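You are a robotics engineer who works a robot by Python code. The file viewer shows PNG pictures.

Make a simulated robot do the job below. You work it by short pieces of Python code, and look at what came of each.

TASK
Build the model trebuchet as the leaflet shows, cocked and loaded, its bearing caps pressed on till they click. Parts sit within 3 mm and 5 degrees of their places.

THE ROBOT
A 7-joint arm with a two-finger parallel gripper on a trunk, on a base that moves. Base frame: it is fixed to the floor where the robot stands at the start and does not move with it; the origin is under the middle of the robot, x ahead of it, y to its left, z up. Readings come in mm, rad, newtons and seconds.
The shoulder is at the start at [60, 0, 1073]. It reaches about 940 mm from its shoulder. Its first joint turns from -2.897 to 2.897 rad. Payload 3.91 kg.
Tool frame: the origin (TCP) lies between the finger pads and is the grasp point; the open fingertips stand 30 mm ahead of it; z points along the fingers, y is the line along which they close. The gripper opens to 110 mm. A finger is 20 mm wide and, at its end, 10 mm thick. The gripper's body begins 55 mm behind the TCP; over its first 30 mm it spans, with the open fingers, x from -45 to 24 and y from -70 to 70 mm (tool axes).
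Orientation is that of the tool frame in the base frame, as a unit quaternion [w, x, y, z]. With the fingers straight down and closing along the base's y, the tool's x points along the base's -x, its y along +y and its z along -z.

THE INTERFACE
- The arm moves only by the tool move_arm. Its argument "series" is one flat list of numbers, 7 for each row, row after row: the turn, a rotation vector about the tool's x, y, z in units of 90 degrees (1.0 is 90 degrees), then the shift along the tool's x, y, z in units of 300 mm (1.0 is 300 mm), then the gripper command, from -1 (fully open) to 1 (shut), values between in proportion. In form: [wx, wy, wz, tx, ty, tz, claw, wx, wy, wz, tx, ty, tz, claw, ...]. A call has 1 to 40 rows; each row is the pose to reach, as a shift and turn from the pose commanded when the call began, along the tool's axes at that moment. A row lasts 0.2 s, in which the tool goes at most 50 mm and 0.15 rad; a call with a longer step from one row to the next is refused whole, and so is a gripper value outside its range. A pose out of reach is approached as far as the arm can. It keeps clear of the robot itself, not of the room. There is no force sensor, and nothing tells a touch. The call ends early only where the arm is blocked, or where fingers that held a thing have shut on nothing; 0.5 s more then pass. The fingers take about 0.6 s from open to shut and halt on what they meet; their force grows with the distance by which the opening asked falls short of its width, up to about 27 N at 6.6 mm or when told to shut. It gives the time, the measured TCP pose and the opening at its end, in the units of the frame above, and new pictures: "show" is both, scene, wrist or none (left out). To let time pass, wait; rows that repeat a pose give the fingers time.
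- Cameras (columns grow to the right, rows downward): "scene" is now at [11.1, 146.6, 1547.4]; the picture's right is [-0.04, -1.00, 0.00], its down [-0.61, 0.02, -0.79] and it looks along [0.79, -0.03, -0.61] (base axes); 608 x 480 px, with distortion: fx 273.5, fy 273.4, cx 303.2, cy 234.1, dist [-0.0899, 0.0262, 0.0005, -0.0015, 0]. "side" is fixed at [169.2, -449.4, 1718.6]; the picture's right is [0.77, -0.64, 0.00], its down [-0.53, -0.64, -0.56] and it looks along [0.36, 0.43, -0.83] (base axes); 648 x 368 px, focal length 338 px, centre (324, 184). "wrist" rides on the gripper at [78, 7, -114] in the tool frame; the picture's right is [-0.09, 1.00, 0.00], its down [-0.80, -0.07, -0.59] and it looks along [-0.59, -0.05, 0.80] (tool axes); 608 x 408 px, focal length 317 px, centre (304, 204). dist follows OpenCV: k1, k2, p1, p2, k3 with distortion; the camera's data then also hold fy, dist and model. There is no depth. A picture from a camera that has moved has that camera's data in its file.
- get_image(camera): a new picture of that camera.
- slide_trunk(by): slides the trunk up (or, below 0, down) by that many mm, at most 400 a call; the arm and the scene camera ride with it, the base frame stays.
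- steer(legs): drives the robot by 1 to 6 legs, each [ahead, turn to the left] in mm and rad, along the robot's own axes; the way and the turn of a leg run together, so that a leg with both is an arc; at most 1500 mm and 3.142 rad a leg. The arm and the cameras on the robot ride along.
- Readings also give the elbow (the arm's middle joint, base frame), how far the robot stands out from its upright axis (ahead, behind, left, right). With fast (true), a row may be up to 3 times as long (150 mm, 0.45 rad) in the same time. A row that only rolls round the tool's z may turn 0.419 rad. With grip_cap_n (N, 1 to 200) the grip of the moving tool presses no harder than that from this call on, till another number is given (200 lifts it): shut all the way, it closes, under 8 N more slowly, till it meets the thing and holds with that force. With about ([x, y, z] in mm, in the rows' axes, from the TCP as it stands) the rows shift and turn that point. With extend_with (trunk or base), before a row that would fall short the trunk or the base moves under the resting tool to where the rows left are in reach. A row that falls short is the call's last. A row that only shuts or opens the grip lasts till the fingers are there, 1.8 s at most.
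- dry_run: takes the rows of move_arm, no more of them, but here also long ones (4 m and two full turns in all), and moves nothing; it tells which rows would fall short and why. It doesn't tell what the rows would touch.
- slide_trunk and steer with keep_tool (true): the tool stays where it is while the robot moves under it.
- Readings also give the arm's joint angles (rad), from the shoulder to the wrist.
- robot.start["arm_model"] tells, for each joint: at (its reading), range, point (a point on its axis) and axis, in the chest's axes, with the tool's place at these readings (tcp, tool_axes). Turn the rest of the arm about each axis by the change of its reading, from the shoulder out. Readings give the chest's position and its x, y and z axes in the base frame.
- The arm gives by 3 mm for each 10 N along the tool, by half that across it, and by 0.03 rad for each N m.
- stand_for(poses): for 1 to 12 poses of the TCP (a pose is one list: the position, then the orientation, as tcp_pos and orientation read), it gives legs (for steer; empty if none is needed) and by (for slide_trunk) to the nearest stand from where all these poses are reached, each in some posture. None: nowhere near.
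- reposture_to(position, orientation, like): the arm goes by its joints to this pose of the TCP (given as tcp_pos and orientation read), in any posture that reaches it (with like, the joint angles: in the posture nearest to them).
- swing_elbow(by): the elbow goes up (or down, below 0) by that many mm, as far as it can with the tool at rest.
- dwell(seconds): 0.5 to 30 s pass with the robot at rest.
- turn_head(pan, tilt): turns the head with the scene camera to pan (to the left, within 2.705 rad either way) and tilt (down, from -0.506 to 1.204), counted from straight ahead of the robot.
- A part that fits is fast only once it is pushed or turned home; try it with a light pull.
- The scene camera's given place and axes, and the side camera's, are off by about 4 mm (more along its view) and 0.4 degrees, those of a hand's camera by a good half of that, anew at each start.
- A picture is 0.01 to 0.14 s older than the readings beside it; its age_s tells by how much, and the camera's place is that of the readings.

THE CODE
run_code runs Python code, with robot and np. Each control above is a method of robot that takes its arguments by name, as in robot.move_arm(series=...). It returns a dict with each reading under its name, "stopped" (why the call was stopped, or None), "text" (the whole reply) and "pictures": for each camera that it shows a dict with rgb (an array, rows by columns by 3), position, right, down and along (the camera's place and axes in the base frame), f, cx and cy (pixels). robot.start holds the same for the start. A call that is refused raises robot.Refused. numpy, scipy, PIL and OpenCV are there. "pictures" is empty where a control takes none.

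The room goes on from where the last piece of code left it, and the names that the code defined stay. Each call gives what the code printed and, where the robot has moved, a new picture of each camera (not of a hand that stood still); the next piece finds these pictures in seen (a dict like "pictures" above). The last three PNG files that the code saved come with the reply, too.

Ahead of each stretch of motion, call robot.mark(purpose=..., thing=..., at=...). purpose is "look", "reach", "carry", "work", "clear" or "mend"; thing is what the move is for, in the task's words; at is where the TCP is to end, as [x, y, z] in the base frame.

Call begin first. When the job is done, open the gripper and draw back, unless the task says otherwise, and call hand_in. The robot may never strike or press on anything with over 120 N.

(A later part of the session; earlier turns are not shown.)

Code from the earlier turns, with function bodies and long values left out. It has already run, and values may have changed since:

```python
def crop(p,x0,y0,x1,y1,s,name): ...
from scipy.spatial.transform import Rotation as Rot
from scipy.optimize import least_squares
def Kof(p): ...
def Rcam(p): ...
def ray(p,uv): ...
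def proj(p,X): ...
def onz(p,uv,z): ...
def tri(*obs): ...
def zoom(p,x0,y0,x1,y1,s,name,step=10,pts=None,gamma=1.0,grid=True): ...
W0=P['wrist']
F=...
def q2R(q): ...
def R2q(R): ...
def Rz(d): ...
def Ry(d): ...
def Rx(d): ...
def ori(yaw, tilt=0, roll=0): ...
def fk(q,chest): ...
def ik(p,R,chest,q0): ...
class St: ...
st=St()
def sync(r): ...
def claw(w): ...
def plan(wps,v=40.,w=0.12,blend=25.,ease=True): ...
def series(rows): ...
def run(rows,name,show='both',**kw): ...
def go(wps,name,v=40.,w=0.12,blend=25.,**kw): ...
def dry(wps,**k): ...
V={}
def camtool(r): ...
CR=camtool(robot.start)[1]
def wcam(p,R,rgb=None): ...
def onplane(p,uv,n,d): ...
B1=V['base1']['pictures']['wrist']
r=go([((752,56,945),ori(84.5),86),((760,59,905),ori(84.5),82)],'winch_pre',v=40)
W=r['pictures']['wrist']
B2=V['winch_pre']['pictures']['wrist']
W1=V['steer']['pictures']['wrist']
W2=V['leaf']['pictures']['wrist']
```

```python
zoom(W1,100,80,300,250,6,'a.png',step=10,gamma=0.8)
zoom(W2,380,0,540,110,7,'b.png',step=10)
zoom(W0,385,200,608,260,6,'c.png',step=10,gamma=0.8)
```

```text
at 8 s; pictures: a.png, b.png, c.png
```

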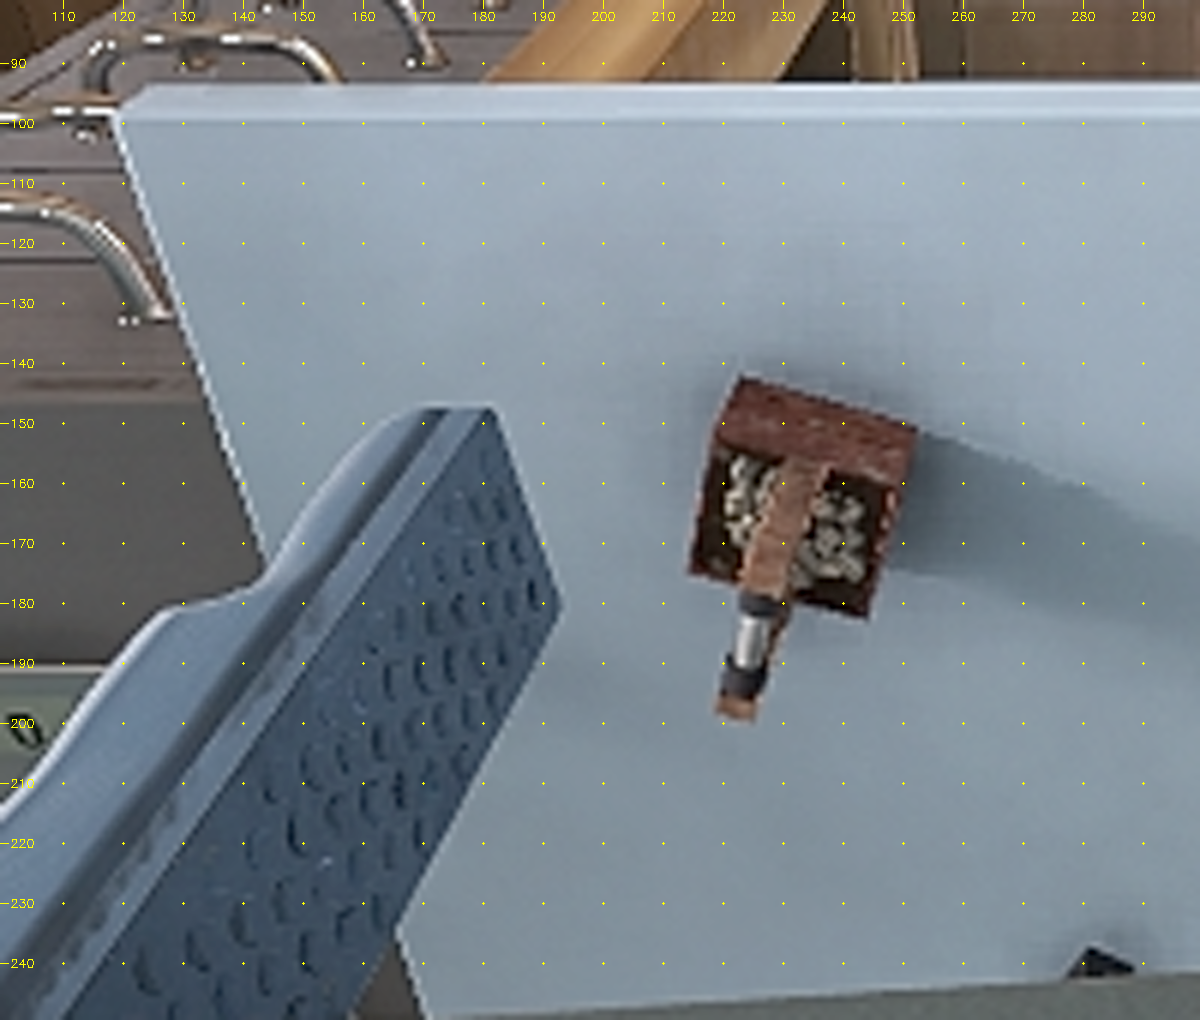

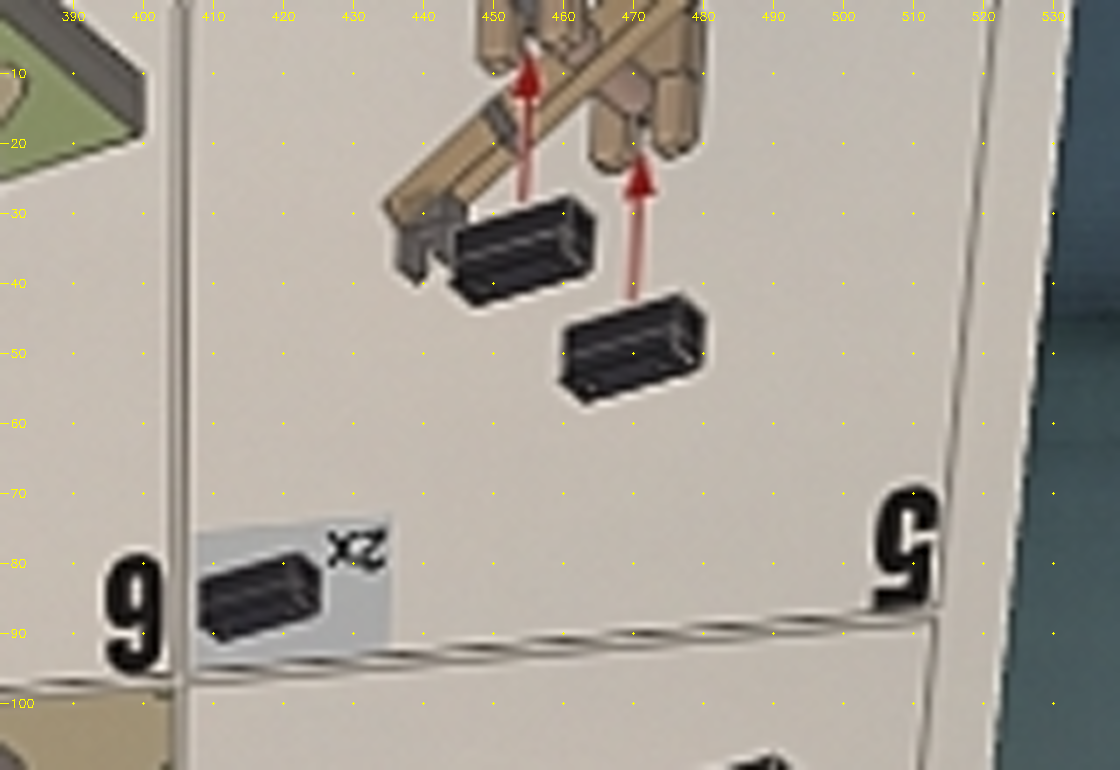

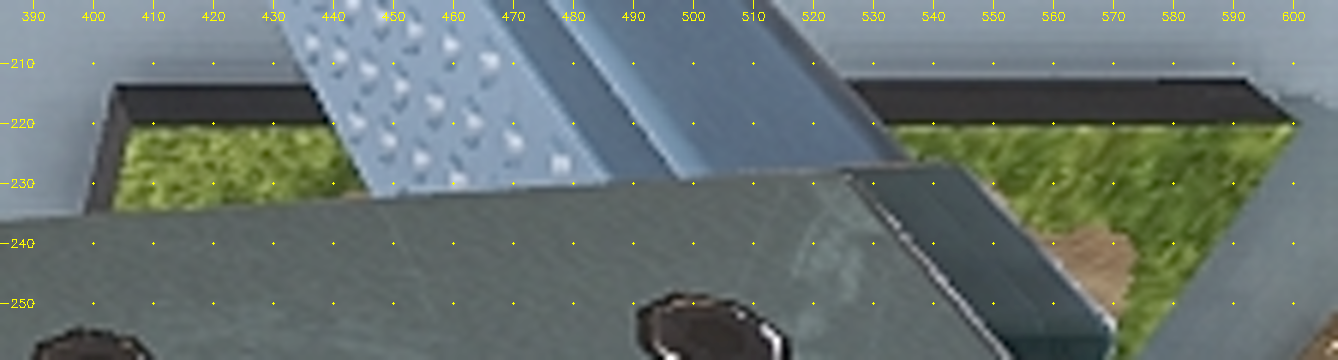

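```python
V['start']=robot.start
PR={}  # name:(init,sigma)
def par(**k):
    for a,b in k.items(): PR[a]=b if isinstance(b,tuple) else (b,100.)
def par6(n,st_,sr):
    for i in range(3): PR[f'{n}_t{i}']=(0,st_[i] if hasattr(st_,'__len__') else st_);PR[f'{n}_r{i}']=(0,sr)
par6('wrist',(3,3,6),0.3);par6('scene',(4,4,8),0.45);par6('side',(4,4,8),0.45)
par(wf=(0,0.01),sf=(0,0.005),df=(0,0.005),wk=(0,0.002))
par(px=595,py=5,pz=832,pyaw=-4.8,sb0=25,sb1=36,sl=53,pw=62,aL=190,aR=-95,th=18,pb0=8,pb1=16,a0=100,a1=120,ph=65,wb0=17,wb1=23,wa0=70,wa1=90,hz=56,hw=3.5,fx=(10,1),fz=(30,3),fy=(0,0.5))
X={k:v[0] for k,v in PR.items()}
OBS=[]
def rv(x,n): return Rot.from_rotvec(np.radians([x.get(f'{n}_r{i}',0) for i in range(3)])).as_matrix()
def tv(x,n): return np.array([x.get(f'{n}_t{i}',0) for i in range(3)])
_tp={}
def toolpose0(v):
    if v not in _tp:
        r=V[v];R1=q2R(r['orientation']);p1=np.array(r['tcp_pos'])
        w=r['pictures']['wrist'];R2=Rcam(w).T@CR
        R=Rot.from_matrix([R1,R2]).mean().as_matrix();p2=w['position']-R@CT0
        ps=[p1,p2]
        _tp[v]=(np.mean(ps,0),R)
    return _tp[v]
CT0=np.array([77.6,7,-114.2])
def toolpose(v,x=None):
    x=X if x is None else x
    p,R=toolpose0(v);return p+tv(x,'v'+v),rv(x,'v'+v)@R
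def wcamc(p,R,x=None,rgb=None):
    x=X if x is None else x
    M=rv(x,'wrist')@CR@R.T
    return dict(position=np.array(p,float)+R@(CT0+CR.T@tv(x,'wrist')),right=M[0],down=M[1],along=M[2],f=317.4*(1+x['wf']),cx=303.5,cy=203.5,dist=np.array([x['wk'],0,0,0,0]),rgb=rgb)
def cam(v,c='wrist',x=None):
    x=X if x is None else x
    if c=='wrist':
        if v=='tool': return wcamc(np.zeros(3),np.eye(3),x)
        return wcamc(*toolpose(v,x),x,V[v]['pictures']['wrist']['rgb'])
    p=dict(V[v]['pictures'][c]);M0=Rcam(p);M=rv(x,c)@M0
    p['position']=p['position']+M0.T@tv(x,c)
    if c=='scene': p['position']=p['position']+tv(x,'s'+v);M=rv(x,'s'+v)@M
    k=1+x['sf' if c=='scene' else 'df']
    p.update(right=M[0],down=M[1],along=M[2],f=p['f']*k,fy=p.get('fy',p['f'])*k,cx=p['cx']-.5,cy=p['cy']-.5);return p
def fproj(p,Xs):
    c=(np.atleast_2d(Xs)-p['position'])@np.array([p['right'],p['down'],p['along']]).T
    a=c[:,0]/c[:,2];b=c[:,1]/c[:,2];k1,k2,p1,p2,_=p.get('dist',np.zeros(5));r2=a*a+b*b;g=1+k1*r2+k2*r2*r2
    return np.c_[p['cx']+p['f']*(a*g+2*p1*a*b+p2*(r2+2*a*a)),p['cy']+p.get('fy',p['f'])*(b*g+p1*(r2+2*b*b)+2*p2*a*b)]
def FR(x0,y0,z0,yaw,b,a,h):
    c,s=np.cos(np.radians(yaw)),np.sin(np.radians(yaw));return (x0+c*b-s*a,y0+s*b+c*a,z0+h)
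def PL(b,a,h): return np.array(FR(X['px'],X['py'],X['pz'],X['pyaw'],b,a,h))
def toPL(p): return Rz(-X['pyaw'])@(np.array(p)-PL(0,0,0))
_n=[0]
def ob(v,c,uv,e,s=0.5,init=None):
    if '?' in e:
        _n[0]+=1;nm=f'free{_n[0]}';PR[nm]=(init,1000.);e=e.replace('?',nm)
    if e[0]=='[': e='FR(px,py,pz,pyaw,'+e[1:-1]+')'
    elif e.isidentifier():
        if e+'_x' not in PR:
            p0=onz(V[v]['pictures'][c],uv,init or 830)
            for i,a in enumerate('xyz'): PR[e+'_'+a]=(p0[i],1000.)
        e=f'({e}_x,{e}_y,{e}_z)'
    if c=='wrist' and v!='tool' and f'v{v}_t0' not in PR: par6('v'+v,0.7,0.1)
    if c=='scene' and f's{v}_t0' not in PR: par6('s'+v,1,0.1)
    OBS.append((v,c,np.array(uv,float),e,compile(e,'e','eval'),s))
def PT(n): return np.array([X[n+'_'+a] for a in 'xyz'])
def solve(show=1.5):
    from scipy.sparse import lil_matrix
    ks=list(PR);x0=np.array([X.get(k,PR[k][0]) for k in ks],float);m=np.array([PR[k][0] for k in ks],float);sg=np.array([PR[k][1] for k in ks])
    G={}
    for o in OBS: G.setdefault(o[:2],[]).append(o)
    def f(xx):
        x=dict(zip(ks,xx));out=[]
        for (v,c),os_ in G.items():
            pts=np.array([eval(o[4],globals(),x) for o in os_])
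            out.append(((fproj(cam(v,c,x),pts)-np.array([o[2] for o in os_]))/np.array([o[5] for o in os_])[:,None]).ravel())
        return np.r_[np.concatenate(out),(xx-m)/sg]
    s=least_squares(f,x0,x_scale='jac',loss='soft_l1',f_scale=2,max_nfev=25)
    X.update(dict(zip(ks,s.x)))
    global SD
    SD=dict(zip(ks,np.sqrt(np.diag(np.linalg.inv(s.jac.T@s.jac)))))
    i=0
    for (v,c),os_ in G.items():
        for o in os_:
            r=s.fun[i:i+2];i+=2
            if np.linalg.norm(r)>show: print('res',v,c,o[3],r*o[5])
    print('cost',s.cost,'nobs',i)
def pv(*ks): print('; '.join(f'{k}={X[k]:.2f}±{SD[k]:.2f}' if abs(X[k])>0.1 else f'{k}={X[k]:.4f}±{SD[k]:.4f}' for k in ' '.join(ks).split()))
for uv,e in [((346.7,129.8),'[sb1,sl,0]'),((360.3,128.9),'[sb0,sl,0]'),((416.5,124),'[-sb0,sl,0]'),((430.2,122.8),'[-sb1,sl,0]'),((323.6,232.3),'[pw,aL,0]'),
 ((378.3,217.8),'[pb1,a0,ph]'),((388.5,217.3),'[pb0,a0,ph]'),((378,231.3),'[pb1,a1,ph]'),((386.8,231),'[pb0,a1,ph]'),((409.6,215.8),'[-pb0,a0,ph]'),((419.6,215.2),'[-pb1,a0,ph]'),((407.5,230),'[-pb0,a1,ph]'),((416.6,229.6),'[-pb1,a1,ph]'),
 ((393.5,169),'[-pb0,a0,0]'),((401.5,168.4),'[-pb1,a0,0]'),((375.5,170.3),'[pb0,a0,0]'),((359.8,144.6),'[wb1,wa0,0]'),((367,143.8),'[wb0,wa0,0]'),((406.5,141),'[-wb0,wa0,0]'),
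 ((203.3,98.5),'lBL'),((194.3,92),'l1'),((106.5,143.3),'l2'),((104.5,144.3),'l3'),((116.5,170),'c2r'),((120,176.3),'c2a'),((128.7,161.3),'c2b'),((241,162.3),'ws1'),((239.7,133.7),'ws2'),((178,138.7),'ws3')]: ob('base1','wrist',uv,e)
for uv,e in [((346.5,0),'[sb1,?,0]'),((364.5,0),'[sb0,?,0]'),((435.5,0),'[-sb0,?,0]'),((453.7,0),'[-sb1,?,0]'),((493.5,0),'[-pw,?,0]'),((455,148),'[-pw,?,0]'),((306.5,0),'[pw,?,0]')]: ob('base1','wrist',uv,e,init=0)
for uv,e in [((512.7,79.7),'[sb1,sl,0]'),((534.2,77.4),'[sb0,sl,0]'),((525.5,105.5),'[wb1,wa0,0]'),((536.3,104),'[wb0,wa0,0]'),((517.7,130),'[wb1,wa1,0]'),((598.5,98.5),'[-wb0,wa0,0]'),((587.5,123.8),'[-wb0,wa1,0]'),
 ((523,150),'[pb1,a0,0]'),((534.8,148.5),'[pb0,a0,0]'),((515.7,172.3),'[pb1,a1,0]'),((563,146.5),'[-pb0,a0,0]'),((575,145.3),'[-pb1,a0,0]'),((594.5,210),'[pb1,a0,ph]'),((580,235.5),'[pb1,a1,ph]'),((595.5,235),'[pb0,a1,ph]'),
 ((573.7,203.7),'[pb1,(a0+a1)/2-hw,hz-hw]'),((582,211),'[pb1,(a0+a1)/2-hw,hz+hw]'),((576.7,220.3),'[pb1,(a0+a1)/2+hw,hz+hw]'),((568.7,213),'[pb1,(a0+a1)/2+hw,hz-hw]'),
 ((294.5,33.5),'lBL'),((285.3,18),'l1'),((162,58.3),'l2'),((158.8,59.3),'l3'),((151.8,151.7),'c2r'),((155.7,162),'c2a'),((168.5,141),'c2b'),((339,136.3),'ws1'),((335.7,94.8),'ws2'),((244.5,103.5),'ws3')]: ob('winch_pre','wrist',uv,e)
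for uv,e in [((522.3,179.5),'[-sb1,sl,0]'),((519,186.3),'[-sb0,sl,0]'),((428.7,216),'[sb0,-sl,0]'),((427.3,222),'[sb1,-sl,0]'),((576,238.3),'[pb0,a0,ph]'),((573,243.3),'[pb1,a0,ph]'),((587,243.3),'[pb1,a1,ph]'),((590,238.3),'[pb0,a1,ph]'),((587,222),'[-pb1,a0,ph]'),((583.7,227.5),'[-pb0,a0,ph]'),((601.5,222),'[-pb1,a1,ph]'),((544,206.5),'[pb0,a0,0]'),((541.3,211),'[pb1,a0,0]'),((532,186.7),'[-wb1,wa0,0]'),((544,186.5),'[-wb1,wa1,0]'),((410.5,154.5),'[-pw,aR,-th]'),((222.7,142),'cw1'),((252.3,150.7),'cw2'),((214.3,175),'cw3'),((244,182.5),'cw4'),((118.3,99.5),'tFR')]: ob('steer','wrist',uv,e)
for uv,e in [((403.7,213.5),'[-pw,aR,-th]'),((406.5,220.5),'[-pw,aR,0]'),((592,212.5),'[-pw,aL,-th]'),((600.5,220),'[-pw,aL,0]'),((239.3,204),'cw1'),((265.3,210.5),'cw2'),((231.7,233),'cw3'),((258,238.7),'cw4'),((191.5,242),'stone')]: ob('start','wrist',uv,e)
for k,e in [('table FR','tFR'),('base FL top','[-pw,aL,0]'),('base BL top','[pw,aL,0]'),('base BR top','[pw,aR,0]'),('base FR top','[-pw,aR,0]'),('slotF L','[-(sb0+sb1)/2,sl,0]'),('slotF R','[-(sb0+sb1)/2,-sl,0]'),('slotB L','[(sb0+sb1)/2,sl,0]'),('slotB R','[(sb0+sb1)/2,-sl,0]'),('leaf BL','lBL'),('leaf BR','lBR'),('leaf TR','lTR'),('leaf TL','lTL'),('jig FR top','jFR'),('jig FL top','jFL'),('jig BR top','jBR')]:
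    ob('start','scene',F[k][0],e,0.6);ob('start','side',F[k][1],e,0.6)
ob('start','side',(421.7,288),'stone')
for uv,e in [((181.3,147.5),'(fx,-54.95-fy,fz)'),((193.2,180.5),'(-fx,-54.95-fy,fz)'),((415.3,129),'(fx,54.95+fy,fz)'),((410.5,165),'(-fx,54.95+fy,fz)'),((208.5,145.7),'(fx,-41.5-fy,fz)'),((219,179),'(-fx,-41.5-fy,fz)'),((386,131.3),'(fx,41.5+fy,fz)'),((383.3,167.7),'(-fx,41.5+fy,fz)')]: ob('tool','wrist',uv,e)
import time;t=time.time();solve();print(time.time()-t)
pv('px py pz pyaw sb0 sb1 sl pw aL aR th pb0 pb1 a0 a1 ph wb0 wb1 wa0 wa1 hz hw fx fy fz wf wk sf df')
for c in ('wrist','scene','side'): pv(*[f'{c}_{a}{i}' for a in 'tr' for i in range(3)])
for v in ['start','steer','base1','winch_pre']: print(v,tv(X,'v'+v),[round(X[f'v{v}_r{i}'],2) for i in range(3)])
for n in 'lBL lTL c2r c2a c2b ws1 ws2 ws3 cw1 cw2 cw3 cw4 stone tFR jFR jFL jBR'.split(): print(n,PT(n))
```

```text
res base1 wrist (l2_x,l2_y,l2_z) [  9.45 -25.22]
res base1 wrist (l3_x,l3_y,l3_z) [  9.57 -25.2 ]
res base1 wrist (c2a_x,c2a_y,c2a_z) [-0.17  0.74]
res base1 wrist (c2b_x,c2b_y,c2b_z) [-0.95  1.98]
res base1 wrist (ws3_x,ws3_y,ws3_z) [-0.69  0.57]
res winch_pre wrist FR(px,py,pz,pyaw,pb1,a1,0) [-0.77 -0.1 ]
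res winch_pre wrist (l2_x,l2_y,l2_z) [-1.29  4.15]
res winch_pre wrist (l3_x,l3_y,l3_z) [-1.29  5.32]
res winch_pre wrist (c2b_x,c2b_y,c2b_z) [ 0.7  -0.89]
res steer wrist FR(px,py,pz,pyaw,-sb0,sl,0) [0.41 0.71]
res steer wrist FR(px,py,pz,pyaw,sb0,-sl,0) [ 1.09 -0.02]
res steer wrist FR(px,py,pz,pyaw,-pw,aR,-th) [0.12 1.05]
res start wrist FR(px,py,pz,pyaw,-pw,aR,0) [0.22 1.3 ]
res start scene (tFR_x,tFR_y,tFR_z) [0.64 0.99]
res start scene (lTR_x,lTR_y,lTR_z) [-10.54  14.93]
res start scene (lTL_x,lTL_y,lTL_z) [-16.28   3.32]
res start side (tFR_x,tFR_y,tFR_z) [-0.39 -1.57]
res start side (lTR_x,lTR_y,lTR_z) [23.69 20.69]
res start side (lTL_x,lTL_y,lTL_z) [28.64  0.13]
res tool wrist (fx,-54.95-fy,fz) [1.16 0.62]
res tool wrist (-fx,-54.95-fy,fz) [1.01 1.09]
res tool wrist (fx,41.5+fy,fz) [ 0.75 -0.37]
res tool wrist (-fx,41.5+fy,fz) [ 0.93 -0.99]
cost 780.8907825835779 nobs 272
2.582214593887329
px=593.45±0.80; py=5.32±1.04; pz=830.35±2.77; pyaw=-4.78±0.15; sb0=24.31±0.20; sb1=36.28±0.23; sl=54.39±0.39; pw=63.61±0.36; aL=187.25±1.03; aR=-93.36±0.69; th=18.64±0.92; pb0=8.90±0.13; pb1=16.66±0.14; a0=101.68±0.51; a1=118.91±0.59; ph=65.01±0.35; wb0=17.90±0.19; wb1=24.26±0.24; wa0=70.82±0.45; wa1=86.81±0.51; hz=55.61±0.35; hw=3.21±0.11; fx=9.95±0.17; fy=2.27±0.59; fz=29.09±2.37; wf=0.0029±0.0053; wk=0.0025±0.0021; sf=0.0079±0.0061; df=-0.0022±0.0047
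wrist_t0=2.34±0.48; wrist_t1=0.75±1.41; wrist_t2=-0.41±2.60; wrist_r0=0.22±0.13; wrist_r1=-0.11±0.15; wrist_r2=-0.11±0.10
scene_t0=3.14±3.67; scene_t1=-3.27±3.77; scene_t2=1.52±5.64; scene_r0=0.22±0.26; scene_r1=0.0534±0.2418; scene_r2=-0.42±0.22
side_t0=-1.58±3.64; side_t1=-0.50±3.55; side_t2=6.70±6.17; side_r0=0.0400±0.1956; side_r1=-0.36±0.20; side_r2=-0.39±0.23
start [ 3.06 -0.68  0.53] [np.float64(-0.07), np.float64(-0.24), np.float64(-0.22)]
steer [ 2.03 -0.65  0.08] [np.float64(-0.15), np.float64(-0.1), np.float64(-0.5)]
base1 [ 1.12  0.45 -0.06] [np.float64(0.03), np.float64(-0.18), np.float64(-0.07)]
winch_pre [-1.25 -1.34  1.54] [np.float64(-0.09), np.float64(0.04), np.float64(-0.01)]
lBL [753.93  12.02 815.77]
lTL [1152.45   35.65  921.94]
c2r [859.98  60.82 830.19]
c2a [860.88  68.45 830.34]
c2b [847.56  57.12 825.96]
ws1 [736.85  72.27 831.77]
ws2 [734.73  51.98 813.35]
ws3 [793.17  45.15 817.18]
cw1 [ 473.67 -320.86  822.7 ]
cw2 [ 488.98 -286.25  822.69]
cw3 [ 513.   -338.81  836.69]
cw4 [ 527.36 -302.6   837.53]
stone [ 539.15 -411.67  823.01]
tFR [ 411.8  -428.53  819.48]
jFR [542.81 267.89 837.89]
jFL [565.78 471.75 828.84]
jBR [693.27 256.59 832.59]
at 8 s; pictures: none, as the robot has not moved
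```

```python
def reinit():
    G={}
    for o in OBS:
        if o[3].endswith('_z)') and o[3].count('_x')==1 and o[3].count(',')==2: G.setdefault(o[3][1:].split('_x')[0],[]).append(o)
    for n,os_ in G.items():
        if len(os_)>1:
            p,_=tri(*[(cam(o[0],o[1]),o[2]) for o in os_])
            for i,a in enumerate('xyz'): X[n+'_'+a]=p[i]
def report():
    pv('px py pz pyaw sb0 sb1 sl pw aL aR th pb0 pb1 a0 a1 ph wb0 wb1 wa0 wa1 hz hw fx fy fz wf wk sf df')
    for c in ('wrist',): pv(*[f'{c}_{a}{i}' for a in 'tr' for i in range(3)])
    for v in V:
        if f'v{v}_t0' in X: print(v,tv(X,'v'+v),np.array([X[f'v{v}_r{i}'] for i in range(3)]))
reinit();solve(99);solve();report()
for n in 'lBL lTL c2r c2a c2b ws1 ws2 ws3 cw1 cw2 cw3 cw4 stone tFR jFR jFL jBR'.split(): print(n,PT(n))
print(cam('tool')['position'])
```

```text
cost 26.976269656501557 nobs 272
res start side (tFR_x,tFR_y,tFR_z) [ 0.58 -0.9 ]
cost 26.976269656501557 nobs 272
px=591.95±0.57; py=9.42±0.67; pz=820.25±2.61; pyaw=-4.52±0.13; sb0=24.84±0.18; sb1=37.07±0.20; sl=55.19±0.31; pw=64.81±0.28; aL=188.92±0.86; aR=-94.69±0.60; th=17.49±0.77; pb0=9.03±0.13; pb1=16.95±0.13; a0=103.55±0.39; a1=121.17±0.45; ph=66.42±0.28; wb0=18.33±0.18; wb1=24.82±0.22; wa0=71.99±0.36; wa1=88.37±0.41; hz=56.99±0.30; hw=3.29±0.11; fx=9.56±0.12; fy=0.46±0.37; fz=27.89±2.42; wf=0.0037±0.0046; wk=-0.0010±0.0017; sf=0.0009±0.0045; df=-0.0011±0.0044
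wrist_t0=2.95±0.41; wrist_t1=1.37±1.45; wrist_t2=4.63±2.35; wrist_r0=-0.0507±0.1210; wrist_r1=0.0047±0.1305; wrist_r2=0.22±0.09
steer [-0.14  0.1  -0.21] [-0.    0.06 -0.05]
base1 [ 0.3   0.03 -0.46] [-0.01 -0.04  0.01]
winch_pre [-0.14 -0.06  0.42] [0.01 0.01 0.01]
start [ 0.01 -0.01  0.36] [ 0.03 -0.03  0.02]
lBL [756.21  16.81 804.86]
lTL [ 903.81    5.5  1066.74]
c2r [869.7   70.67 812.98]
c2a [871.06  79.11 812.45]
c2b [861.31  69.95 800.41]
ws1 [738.39  79.06 820.41]
ws2 [736.41  58.37 800.76]
ws3 [798.    52.81 801.61]
cw1 [ 480.39 -323.61  804.47]
cw2 [ 496.14 -287.7   803.84]
cw3 [ 513.37 -337.27  830.25]
cw4 [ 527.33 -300.81  830.98]
stone [ 545.51 -414.04  808.89]
tFR [ 416.18 -435.56  803.01]
jFR [537.08 273.19 830.3 ]
jFL [556.57 477.06 823.69]
jBR [687.72 262.3  826.43]
[  73.5     9.59 -111.28]
at 8 s; pictures: none, as the robot has not moved
```

```python
par(fz=(29.7,0.8))
par(wx=768,wy=66,wz=812,wyaw=-5,wo=33,wi=29,wsa=10,wsh=10)
for uv,e in [((332.7,95),'-wi,-wsa,-wsh'),((338.7,94.5),'-wo,-wsa,-wsh'),((336,136.5),'-wi,wsa,wsh'),((342.2,136),'-wo,wsa,wsh'),((241.5,103.7),'wo,-wsa,-wsh'),((247.5,103.3),'wi,-wsa,-wsh'),((243,144.3),'wo,wsa,wsh'),((249.5,144),'wi,wsa,wsh')]: ob('winch_pre','wrist',uv,f'FR(wx,wy,wz,wyaw,{e})')
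for uv,e in [((241,162.3),'-(wi+wo)/2,wsa,wsh'),((239.7,133.7),'-(wi+wo)/2,-wsa,-wsh'),((178,138.7),'(wi+wo)/2,-wsa,-wsh'),((208.3,150.3),'0,0,0')]: ob('base1','wrist',uv,f'FR(wx,wy,wz,wyaw,{e})')
ob('start','scene',F['winch'][0],'(wx,wy,wz)');ob('start','side',F['winch'][1],'(wx,wy,wz)')
solve();report();pv('wx wy wz wyaw wo wi wsa wsh')
print('table',X['pz']-X['th'],PT('cw1'),PT('lBL'),'seat',PL(0,(X['wa0']+X['wa1'])/2,0))
def onb(c,uv,b):
    n=Rz(X['pyaw'])[:,0];return toPL(onplane(c,uv,n,n@PL(b,0,0)))
def ona(c,uv,a):
    n=Rz(X['pyaw'])[:,1];return toPL(onplane(c,uv,n,n@PL(0,a,0)))
c=cam('winch_pre')
for uv in [(551.3,121.7),(550,126.5),(545.5,127),(536.5,123),(533.5,132.5),(541,138),(543.5,141.5),(542.5,146),(538.5,146)]: print(uv,onb(c,uv,X['wb1']))
```

```text
res base1 wrist FR(wx,wy,wz,wyaw,0,0,0) [0.85 0.17]
res start side (tFR_x,tFR_y,tFR_z) [ 0.58 -0.9 ]
cost 29.893769406359578 nobs 300
px=591.91±0.56; py=9.45±0.67; pz=818.70±1.48; pyaw=-4.52±0.12; sb0=24.84±0.18; sb1=37.08±0.20; sl=55.20±0.31; pw=64.84±0.28; aL=188.98±0.85; aR=-94.71±0.60; th=17.49±0.77; pb0=9.03±0.13; pb1=16.96±0.13; a0=103.58±0.39; a1=121.20±0.45; ph=66.45±0.28; wb0=18.34±0.18; wb1=24.83±0.22; wa0=72.00±0.36; wa1=88.39±0.41; hz=57.01±0.30; hw=3.29±0.11; fx=9.57±0.12; fy=0.50±0.37; fz=29.48±0.79; wf=0.0032±0.0046; wk=-0.0011±0.0017; sf=0.0011±0.0045; df=-0.0009±0.0044
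wrist_t0=2.99±0.41; wrist_t1=0.46±0.59; wrist_t2=5.84±1.59; wrist_r0=-0.0558±0.1205; wrist_r1=0.0187±0.1289; wrist_r2=0.22±0.08
steer [-0.14  0.09 -0.2 ] [-0.    0.05 -0.05]
base1 [ 0.26 -0.02 -0.46] [-0.02 -0.04  0.01]
winch_pre [-0.11 -0.01  0.43] [0.02 0.01 0.01]
start [ 0.   -0.    0.36] [ 0.03 -0.03  0.02]
wx=768.22±0.71; wy=65.66±0.91; wz=809.94±1.80; wyaw=-4.92±0.24; wo=32.99±0.27; wi=28.85±0.25; wsa=10.27±0.26; wsh=10.01±0.55
table 801.2073582165269 [ 480.28 -323.69  803.01] [756.23  16.8  803.35] seat [598.24  89.4  818.7 ]
(551.3, 121.7) [24.83 72.07 25.9 ]
(550, 126.5) [24.83 74.73 26.27]
(545.5, 127) [24.83 76.4  23.08]
(536.5, 123) [24.83 77.4  14.87]
(533.5, 132.5) [24.83 83.32 15.13]
(541, 138) [24.83 83.36 22.75]
(543.5, 141.5) [24.83 84.2  25.65]
(542.5, 146) [24.83 86.81 26.18]
(538.5, 146) [24.83 88.34 23.1 ]
at 8 s; pictures: none, as the robot has not moved
```

```python
robot.mark(purpose='reach',thing='winch',at=[768,65.7,835.5])
rows=plan([((768,65.5,868),ori(85.1),82),((768,65.5,835.5),ori(85.1),82)],v=25)
rows.append((rows[-1][0],rows[-1][1],0))
r=run(rows,'winch_grip',grip_cap_n=15)
zoom(r['pictures']['wrist'],190,90,420,240,5,'a.png',step=10)
```

```text
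winch_grip n 6 t 10.8 tcp [768.5  64.9 834.6] err [ 0.5 -0.6 -0.9] deg [ 0.16 -0.01  0.12] w 66.8 stopped None q [-0.15  0.97 -0.08  1.37  0.1   0.8  -1.45] chest [  98.8    0.1 1073.5]
at 11 s; pictures: scene, wrist, side, a.png
```

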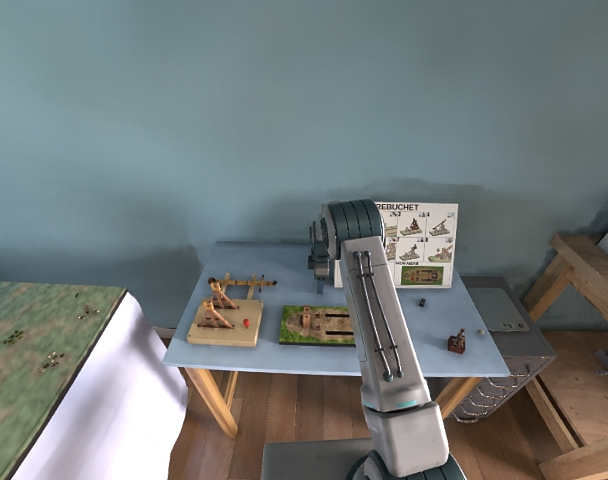

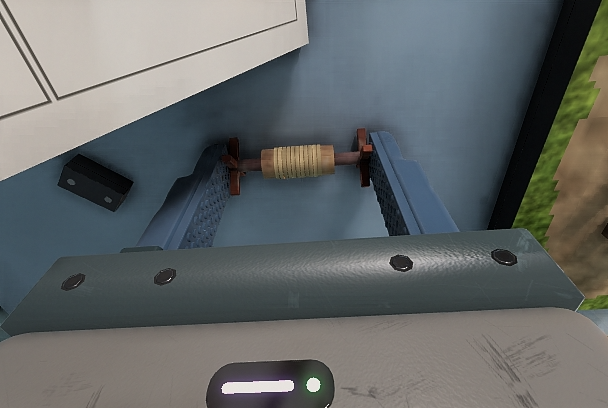

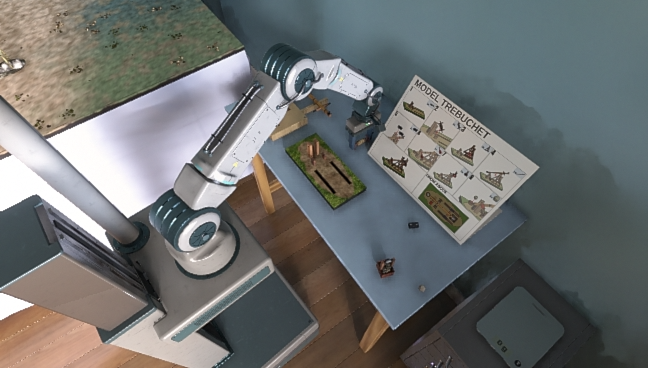

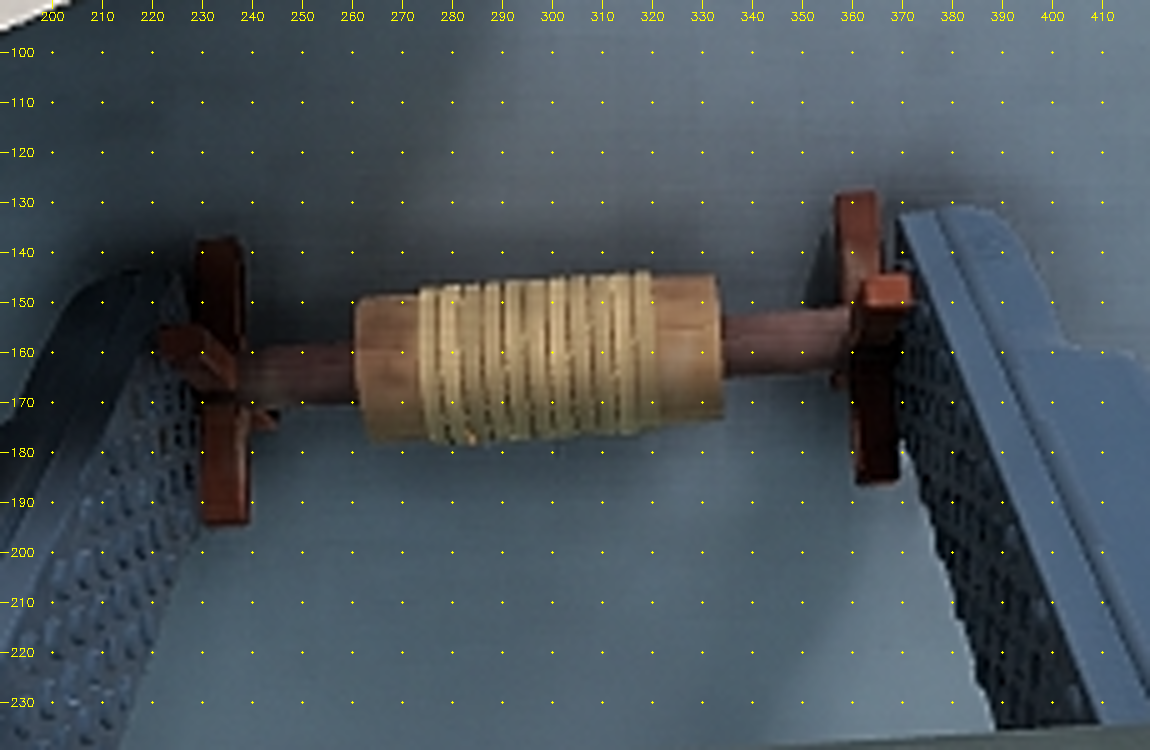

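```python
ct=cam('tool')
print(onplane(ct,(297.5,161.2),[0,0,1],24.5),onplane(ct,(250,164.5),[0,0,1],24.5),onplane(ct,(347,157.7),[0,0,1],24.5))
seat=PL(0,80.2,17.7);print(seat)
YAW=X['pyaw']
robot.mark(purpose='carry',thing='winch',at=list(seat+[0,0,24.5]))
o=ori(90+YAW)
r=go([((762,66,905),o),(seat+[2,-4,72],o),(seat+[0,0,24.5+22],o)],'winch_over',v=40,blend=30)
zoom(r['pictures']['wrist'],190,60,420,240,5,'a.png',step=10)
zoom(V['winch_grip']['pictures']['wrist'],30,0,330,220,4,'b.png',step=10,gamma=0.7)
```

```text
[ 0.13 -0.13 24.5 ] [  0.28 -23.07  24.5 ] [ 0.01 23.4  24.5 ]
[598.24  89.4  836.4 ]
winch_over n 9 t 13.1 tcp [598.5  91.7 882.4] err [ 0.26  2.3  -0.5 ] deg [ 0.16 -0.01 -0.26] w 67.2 stopped None q [-0.27  0.58 -0.08  2.04  0.09  0.53 -1.37] chest [  98.7   -0.  1074. ]
at 13 s; pictures: scene, wrist, side, a.png, b.png
```

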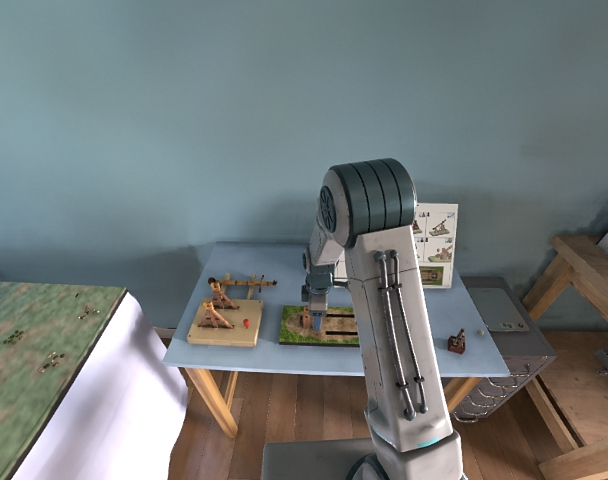

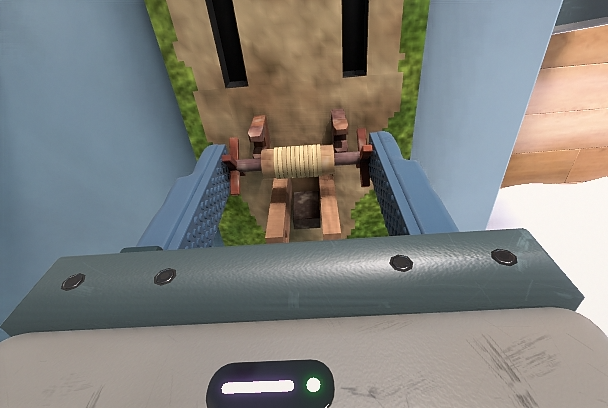

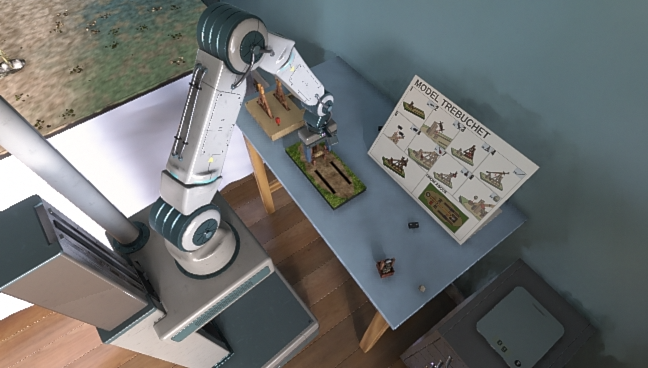

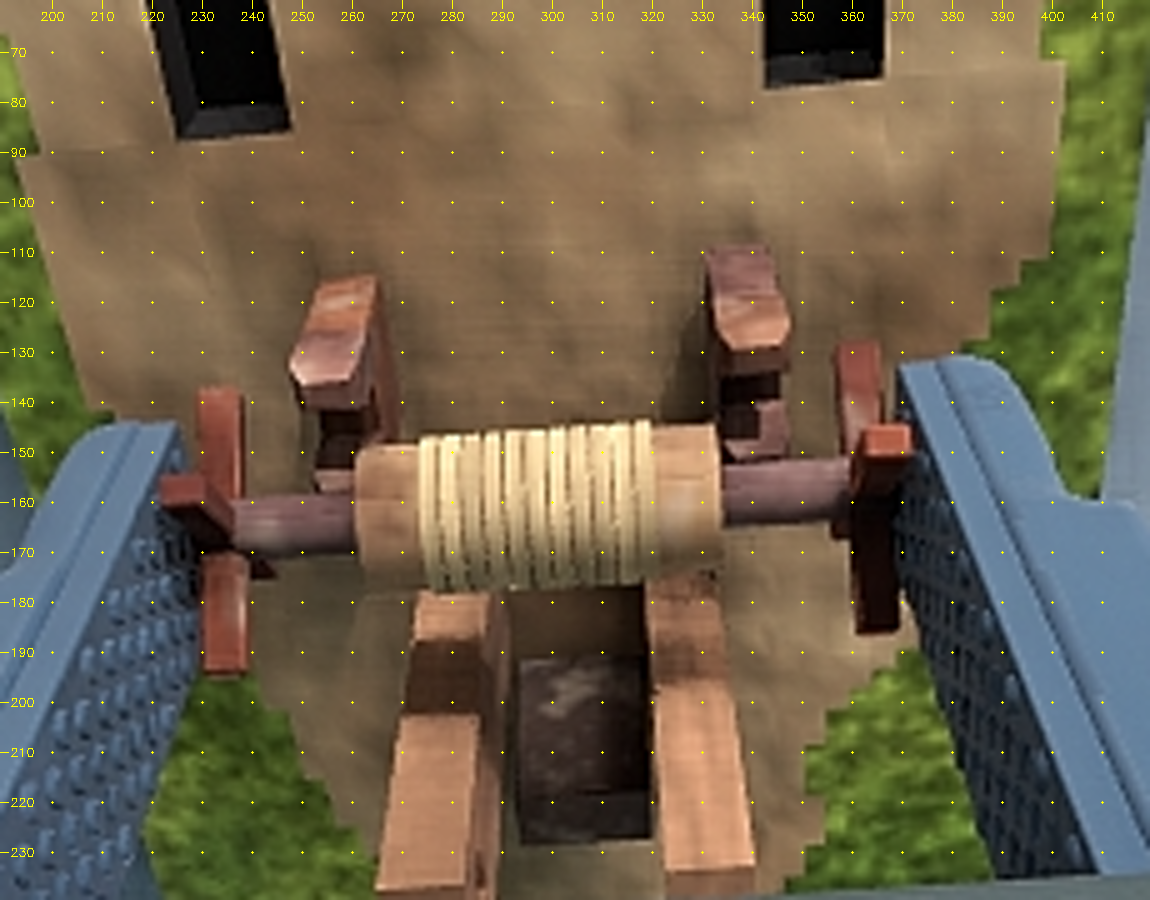

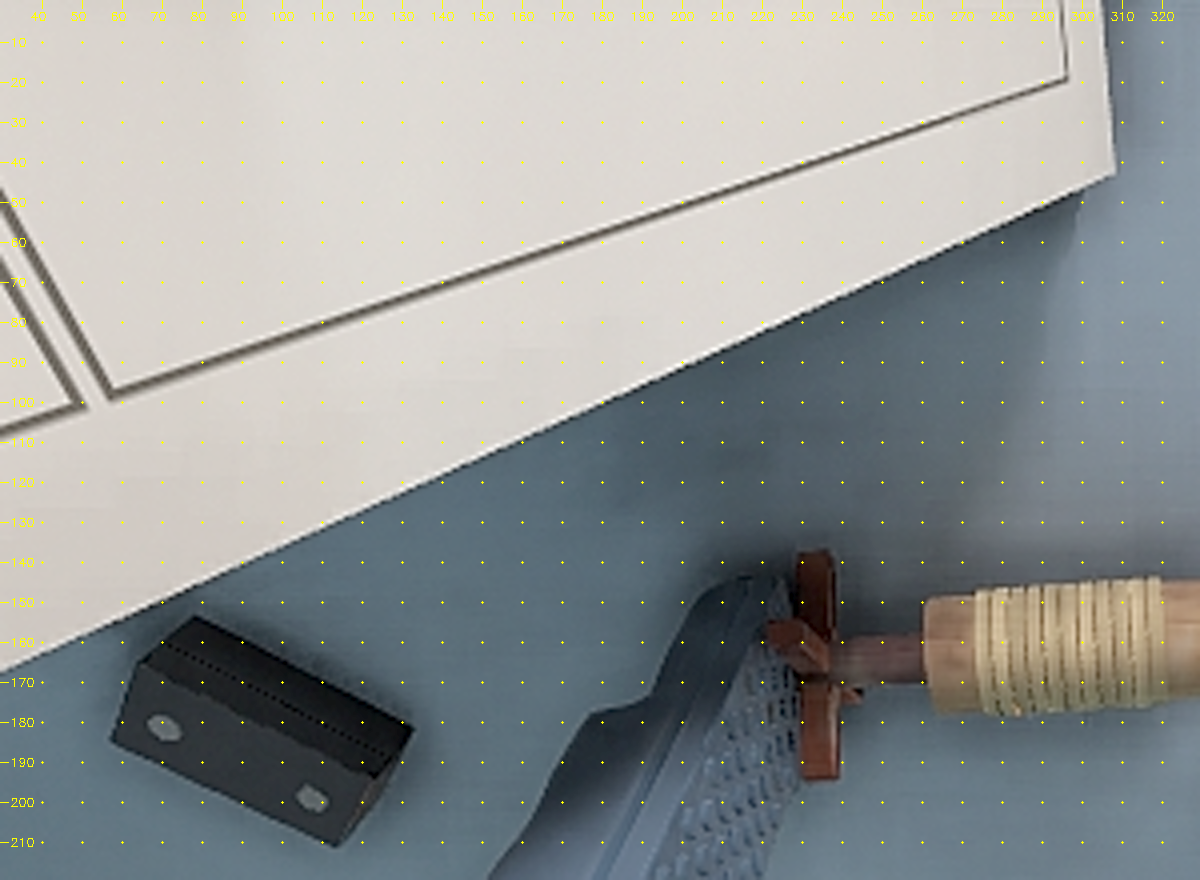

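```python
par(c2x=876,c2y=64,c2z=812,c2yaw=-38,cl=15,cw_=6.5,chh=11,crv=9)
def cap2(e): return f'FR(c2x,c2y,c2z,c2yaw,{e})'
for uv,e in [((308.3,43),'lBL'),((296,19.3),'l1'),((57.3,98.3),'l2'),((49.5,100.7),'l3'),((70.7,181.3),cap2('crv,0,0.3')),((107.5,199),cap2('-crv,0,0.3')),((57,184.3),cap2('cl,cw_,0')),((113.5,211.7),cap2('-cl,cw_,0')),((123,194.5),cap2('-cl,-cw_,0')),((64,165),cap2('cl,-cw_,0')),((78,153),cap2('cl,-cw_,-chh')),((133.3,181.3),cap2('-cl,-cw_,-chh'))]: ob('winch_grip','wrist',uv,e)
for uv,e in [((126,137.7),cap2('crv,0,0.3')),((151.8,151.7),cap2('-crv,0,0.3')),((116,140.7),cap2('cl,cw_,0')),((155.7,162),cap2('-cl,cw_,0')),((121.5,126.5),cap2('cl,-cw_,0')),((130.3,118),cap2('cl,-cw_,-chh')),((168.5,141),cap2('-cl,-cw_,-chh'))]: ob('winch_pre','wrist',uv,e)
for uv,e in [((116.5,170),cap2('-crv,0,0.3')),((120,176.3),cap2('-cl,cw_,0')),((128.7,161.3),cap2('-cl,-cw_,-chh'))]: ob('base1','wrist',uv,e)
for uv,e in [((224.5,87.7),'[sb1,sl,0]'),((247.8,85.7),'[sb0,sl,0]'),((342.3,77.5),'[-sb0,sl,0]'),((366.5,75.5),'[-sb1,sl,0]'),((252.7,115.8),'[wb1,wa0,0]'),((265,114.7),'[wb0,wa0,0]'),((331,109.3),'[-wb0,wa0,0]'),((343.3,108.3),'[-wb1,wa0,0]'),((264.7,237.7),'[pb1,a0,ph]'),((282.7,236.7),'[pb0,a0,ph]'),((322.7,234),'[-pb0,a0,ph]'),((340.7,232.8),'[-pb1,a0,ph]')]: ob('winch_over','wrist',uv,e)
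reinit();solve();report();pv('c2x c2y c2z c2yaw cl cw_ chh crv')
def rel(v):
    p,R=toolpose(v);print(v,'true',p,'minus cmd',p-V[v]['cmd'][0],'rot',np.degrees(Rot.from_matrix(R@V[v]['cmd'][1].T).as_rotvec()),'plate',toPL(p));return p,R
for v in ['base1','winch_pre','winch_grip','winch_over']: p,R=rel(v)
ct=cam('tool')
p1,R1=toolpose('winch_grip');print('winch in tool',R1.T@(np.array([X['wx'],X['wy'],X['wz']])-p1))
for z in (24,25): print(toPL(p+R@onplane(ct,(297.5,161.2),[0,0,1],z)))
c=cam('winch_over')
for uv in [(247.5,132),(250,137),(250,142)]: print(uv,onb(c,uv,X['wb1']))
for uv in [(334,130),(333.5,134.5),(335,147.5),(335,152),(345,150.5)]: print(uv,toPL(onz(c,uv,X['pz']+26)))
```

```text
res base1 wrist FR(wx,wy,wz,wyaw,0,0,0) [0.82 0.16]
res winch_pre wrist FR(c2x,c2y,c2z,c2yaw,cl,-cw_,0) [ 0.46 -0.93]
res steer wrist FR(px,py,pz,pyaw,-sb1,sl,0) [ 0.61 -0.62]
res start side (tFR_x,tFR_y,tFR_z) [ 0.59 -0.93]
cost 43.854076653819746 nobs 368
px=591.67±0.44; py=9.67±0.61; pz=819.39±1.38; pyaw=-4.61±0.11; sb0=24.86±0.14; sb1=37.21±0.16; sl=55.23±0.31; pw=64.83±0.26; aL=188.87±0.82; aR=-94.89±0.58; th=17.38±0.76; pb0=9.01±0.10; pb1=17.00±0.11; a0=103.53±0.37; a1=121.18±0.42; ph=66.31±0.24; wb0=18.36±0.14; wb1=25.06±0.17; wa0=71.82±0.33; wa1=88.28±0.40; hz=56.88±0.27; hw=3.29±0.11; fx=9.57±0.12; fy=0.49±0.36; fz=29.48±0.79; wf=0.0043±0.0039; wk=-0.0016±0.0017; sf=0.0012±0.0045; df=-0.0008±0.0044
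wrist_t0=2.68±0.33; wrist_t1=0.42±0.56; wrist_t2=5.68±1.50; wrist_r0=-0.0438±0.1061; wrist_r1=-0.0772±0.1032; wrist_r2=0.17±0.08
steer [-0.2   0.1  -0.23] [-0.01  0.07 -0.06]
base1 [ 0.25 -0.02 -0.01] [-0.01 -0.02 -0.05]
winch_pre [-0.2   0.01  0.65] [ 0.02  0.02 -0.05]
start [ 0.01 -0.01  0.3 ] [ 0.02 -0.03  0.01]
winch_grip [0.06 0.62 0.26] [ 0.01 -0.02  0.07]
winch_over [ 0.09 -0.65 -0.94] [0.   0.03 0.03]
c2x=876.15±1.64; c2y=64.32±1.17; c2z=810.59±2.31; c2yaw=-46.90±0.41; cl=14.28±0.19; cw_=6.91±0.17; chh=12.55±0.35; crv=9.05±0.17
base1 true [664.98  -4.64 976.24] minus cmd [-0.02  0.36  1.24] rot [-0.24 -0.08  0.01] plate [ 74.22  -8.37 156.85]
winch_pre true [761.09  59.67 904.51] minus cmd [ 1.09  0.67 -0.49] rot [0.19 0.02 0.05] plate [164.86  63.46  85.12]
winch_grip true [768.81  65.64 835.3 ] minus cmd [ 0.81  0.14 -0.2 ] rot [ 0.15 -0.01  0.28] plate [172.07  70.02  15.91]
winch_over true [598.58  91.06 881.85] minus cmd [ 0.34  1.66 -1.05] rot [ 0.13 -0.   -0.14] plate [ 0.35 81.68 62.46]
winch in tool [ 0.01  0.82 25.19]
[ 0.48 81.33 38.46]
[ 0.55 81.88 37.46]
(247.5, 132) [25.06 71.62 22.03]
(250, 137) [25.06 75.89 18.68]
(250, 142) [25.06 77.6  21.02]
(334, 130) [-18.06  72.57  26.  ]
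(333.5, 134.5) [-17.74  74.9   26.  ]
(335, 147.5) [-18.27  82.02  26.  ]
(335, 152) [-18.2   84.55  26.  ]
(345, 150.5) [-23.29  84.14  26.  ]
at 13 s; pictures: none, as the robot has not moved
```

```python
def dPL(b,a,h): return Rz(X['pyaw'])@np.array([b,a,h],float)
p0=st.p.copy()
robot.mark(purpose='carry',thing='winch',at=list(p0+dPL(-.4,-1.4,-20)))
r=go([(p0+dPL(-.4,-1.4,-8),),(p0+dPL(-.4,-1.4,-20),)],'winch_in',v=7,blend=3)
zoom(r['pictures']['wrist'],190,60,420,240,5,'a.png',step=10)
```

```text
winch_in n 5 t 14.3 tcp [597.9  89.  863.3] err [0.18 0.96 0.4 ] deg [ 0.16 -0.01 -0.1 ] w 67.2 stopped None q [-0.25  0.62 -0.07  2.04  0.09  0.48 -1.38] chest [  98.8    0.2 1074. ]
at 14 s; pictures: scene, wrist, side, a.png
```

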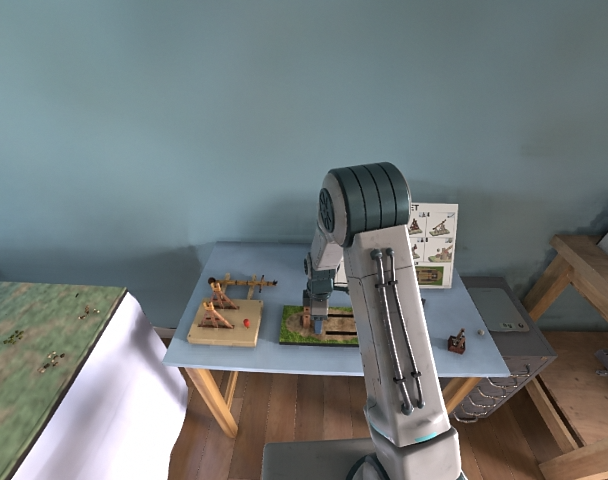

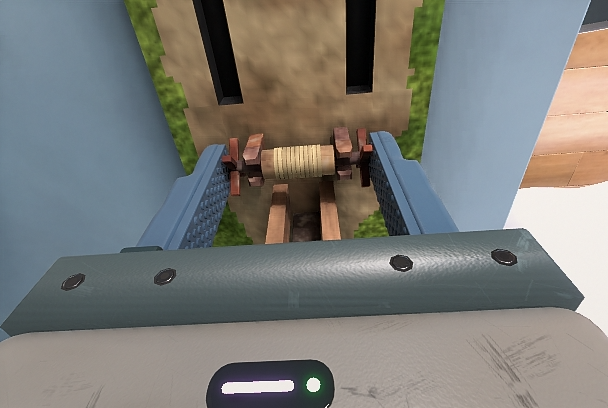

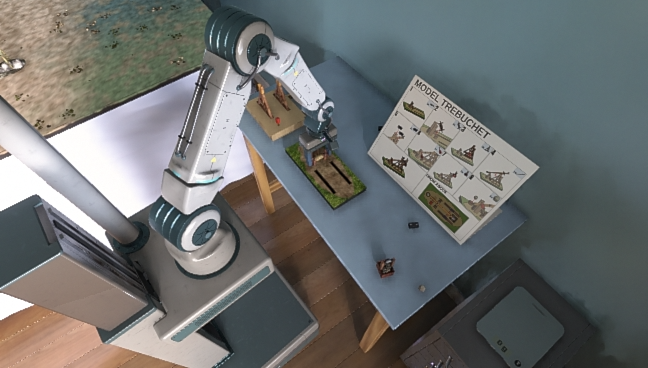

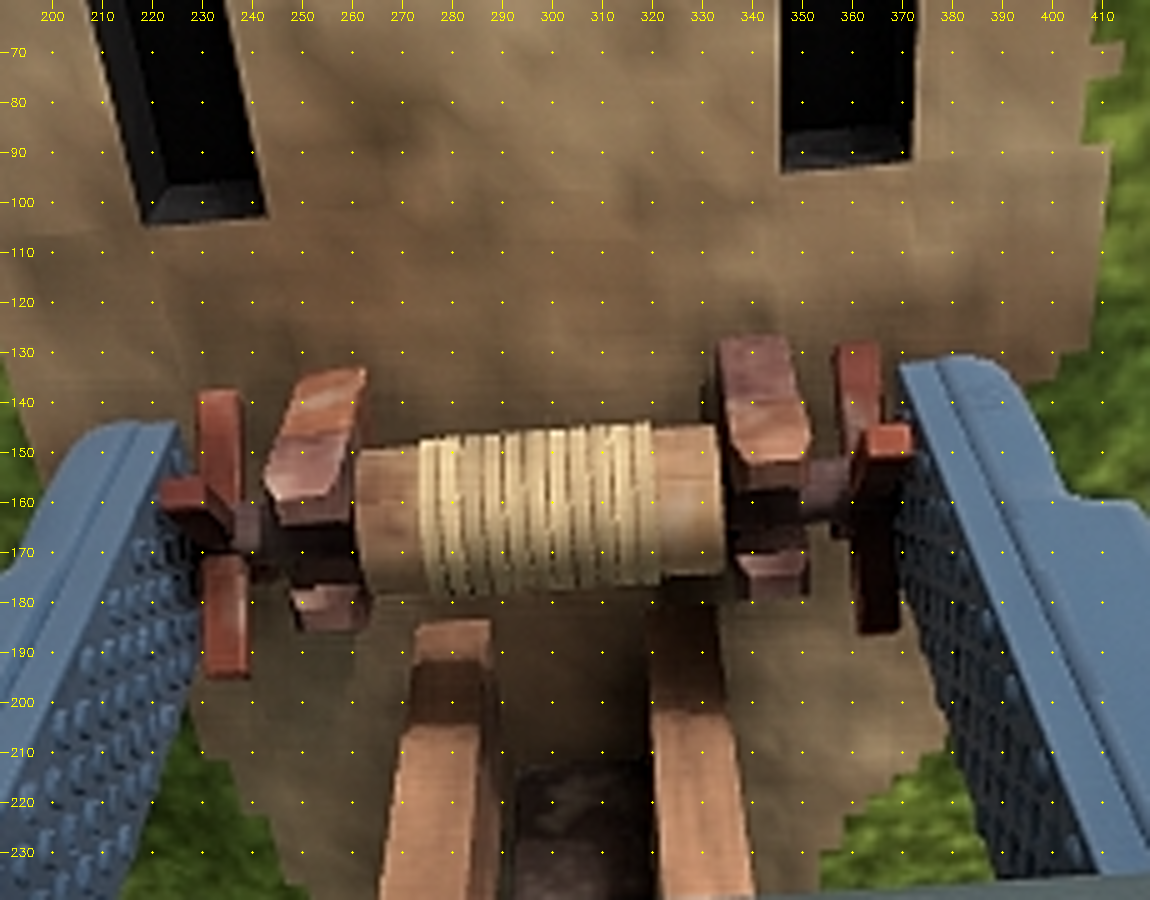

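```python
for uv,e in [((217.7,104.8),'[sb1,sl,0]'),((243.3,103),'[sb0,sl,0]'),((345.8,94),'[-sb0,sl,0]'),((372.3,92),'[-sb1,sl,0]'),((249.5,134),'[wb1,wa0,0]'),((263,133),'[wb0,wa0,0]'),((333,127.3),'[-wb0,wa0,0]'),((346.7,126.3),'[-wb1,wa0,0]'),((273,184),'[pb1,a0,0]'),((287.7,183.2),'[pb0,a0,0]')]: ob('winch_in','wrist',uv,e)
cs,cd=cam('start','scene'),cam('start','side')
T={k:tri((cs,a),(cd,b))[0] for k,(a,b) in F.items()}
for k in ['pin top','cap1','cup','axle near','axle far','fork','frameF top','frameB top','cw bar']: print(k,T[k])
p0=st.p.copy()
robot.mark(purpose='clear',thing='winch',at=list(p0+[0,0,75]))
r=run([(st.p,st.R,80)],'winch_rel',show='wrist')
robot.mark(purpose='reach',thing='side frame',at=list(T['frameB top']+[0,0,5]))
r=go([(p0+[0,0,85],None,80),((630,255,1000),None,70)],'jig1',v=45,blend=35)
zoom(r['pictures']['wrist'],170,20,470,240,4,'a.png',step=10)
zoom(r['pictures']['wrist'],60,20,300,240,5,'b.png',step=10)
zoom(V['winch_rel']['pictures']['wrist'],190,60,420,240,4,'c.png',step=10)
```

```text
pin top [585.7  299.24 863.21]
cap1 [ 668.19 -270.83  811.57]
cup [780.43 450.82 828.15]
axle near [724.02 276.08 824.43]
axle far [803.19 269.34 825.88]
fork [758.31 224.84 836.  ]
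frameF top [595.98 398.18 936.44]
frameB top [663.46 390.7  939.45]
cw bar [ 506.24 -311.72  874.05]
winch_rel n 1 t 14.9 tcp [597.9  88.6 863. ] err [0.18 0.56 0.1 ] deg [ 0.16 -0.01 -0.1 ] w 80.1 stopped None q [-0.25  0.62 -0.07  2.04  0.09  0.48 -1.38] chest [  98.8    0.1 1074. ]
jig1 n 8 t 17.0 tcp [630.5 255.2 998.7] err [ 0.5  0.2 -1.3] deg [-0.16  0.01  0.15] w 70.2 stopped None q [-0.55  0.55 -0.08  1.65  0.04  0.95 -1.03] chest [  98.8   -0.  1074. ]
at 17 s; pictures: scene, wrist, side, a.png, b.png, c.png
```

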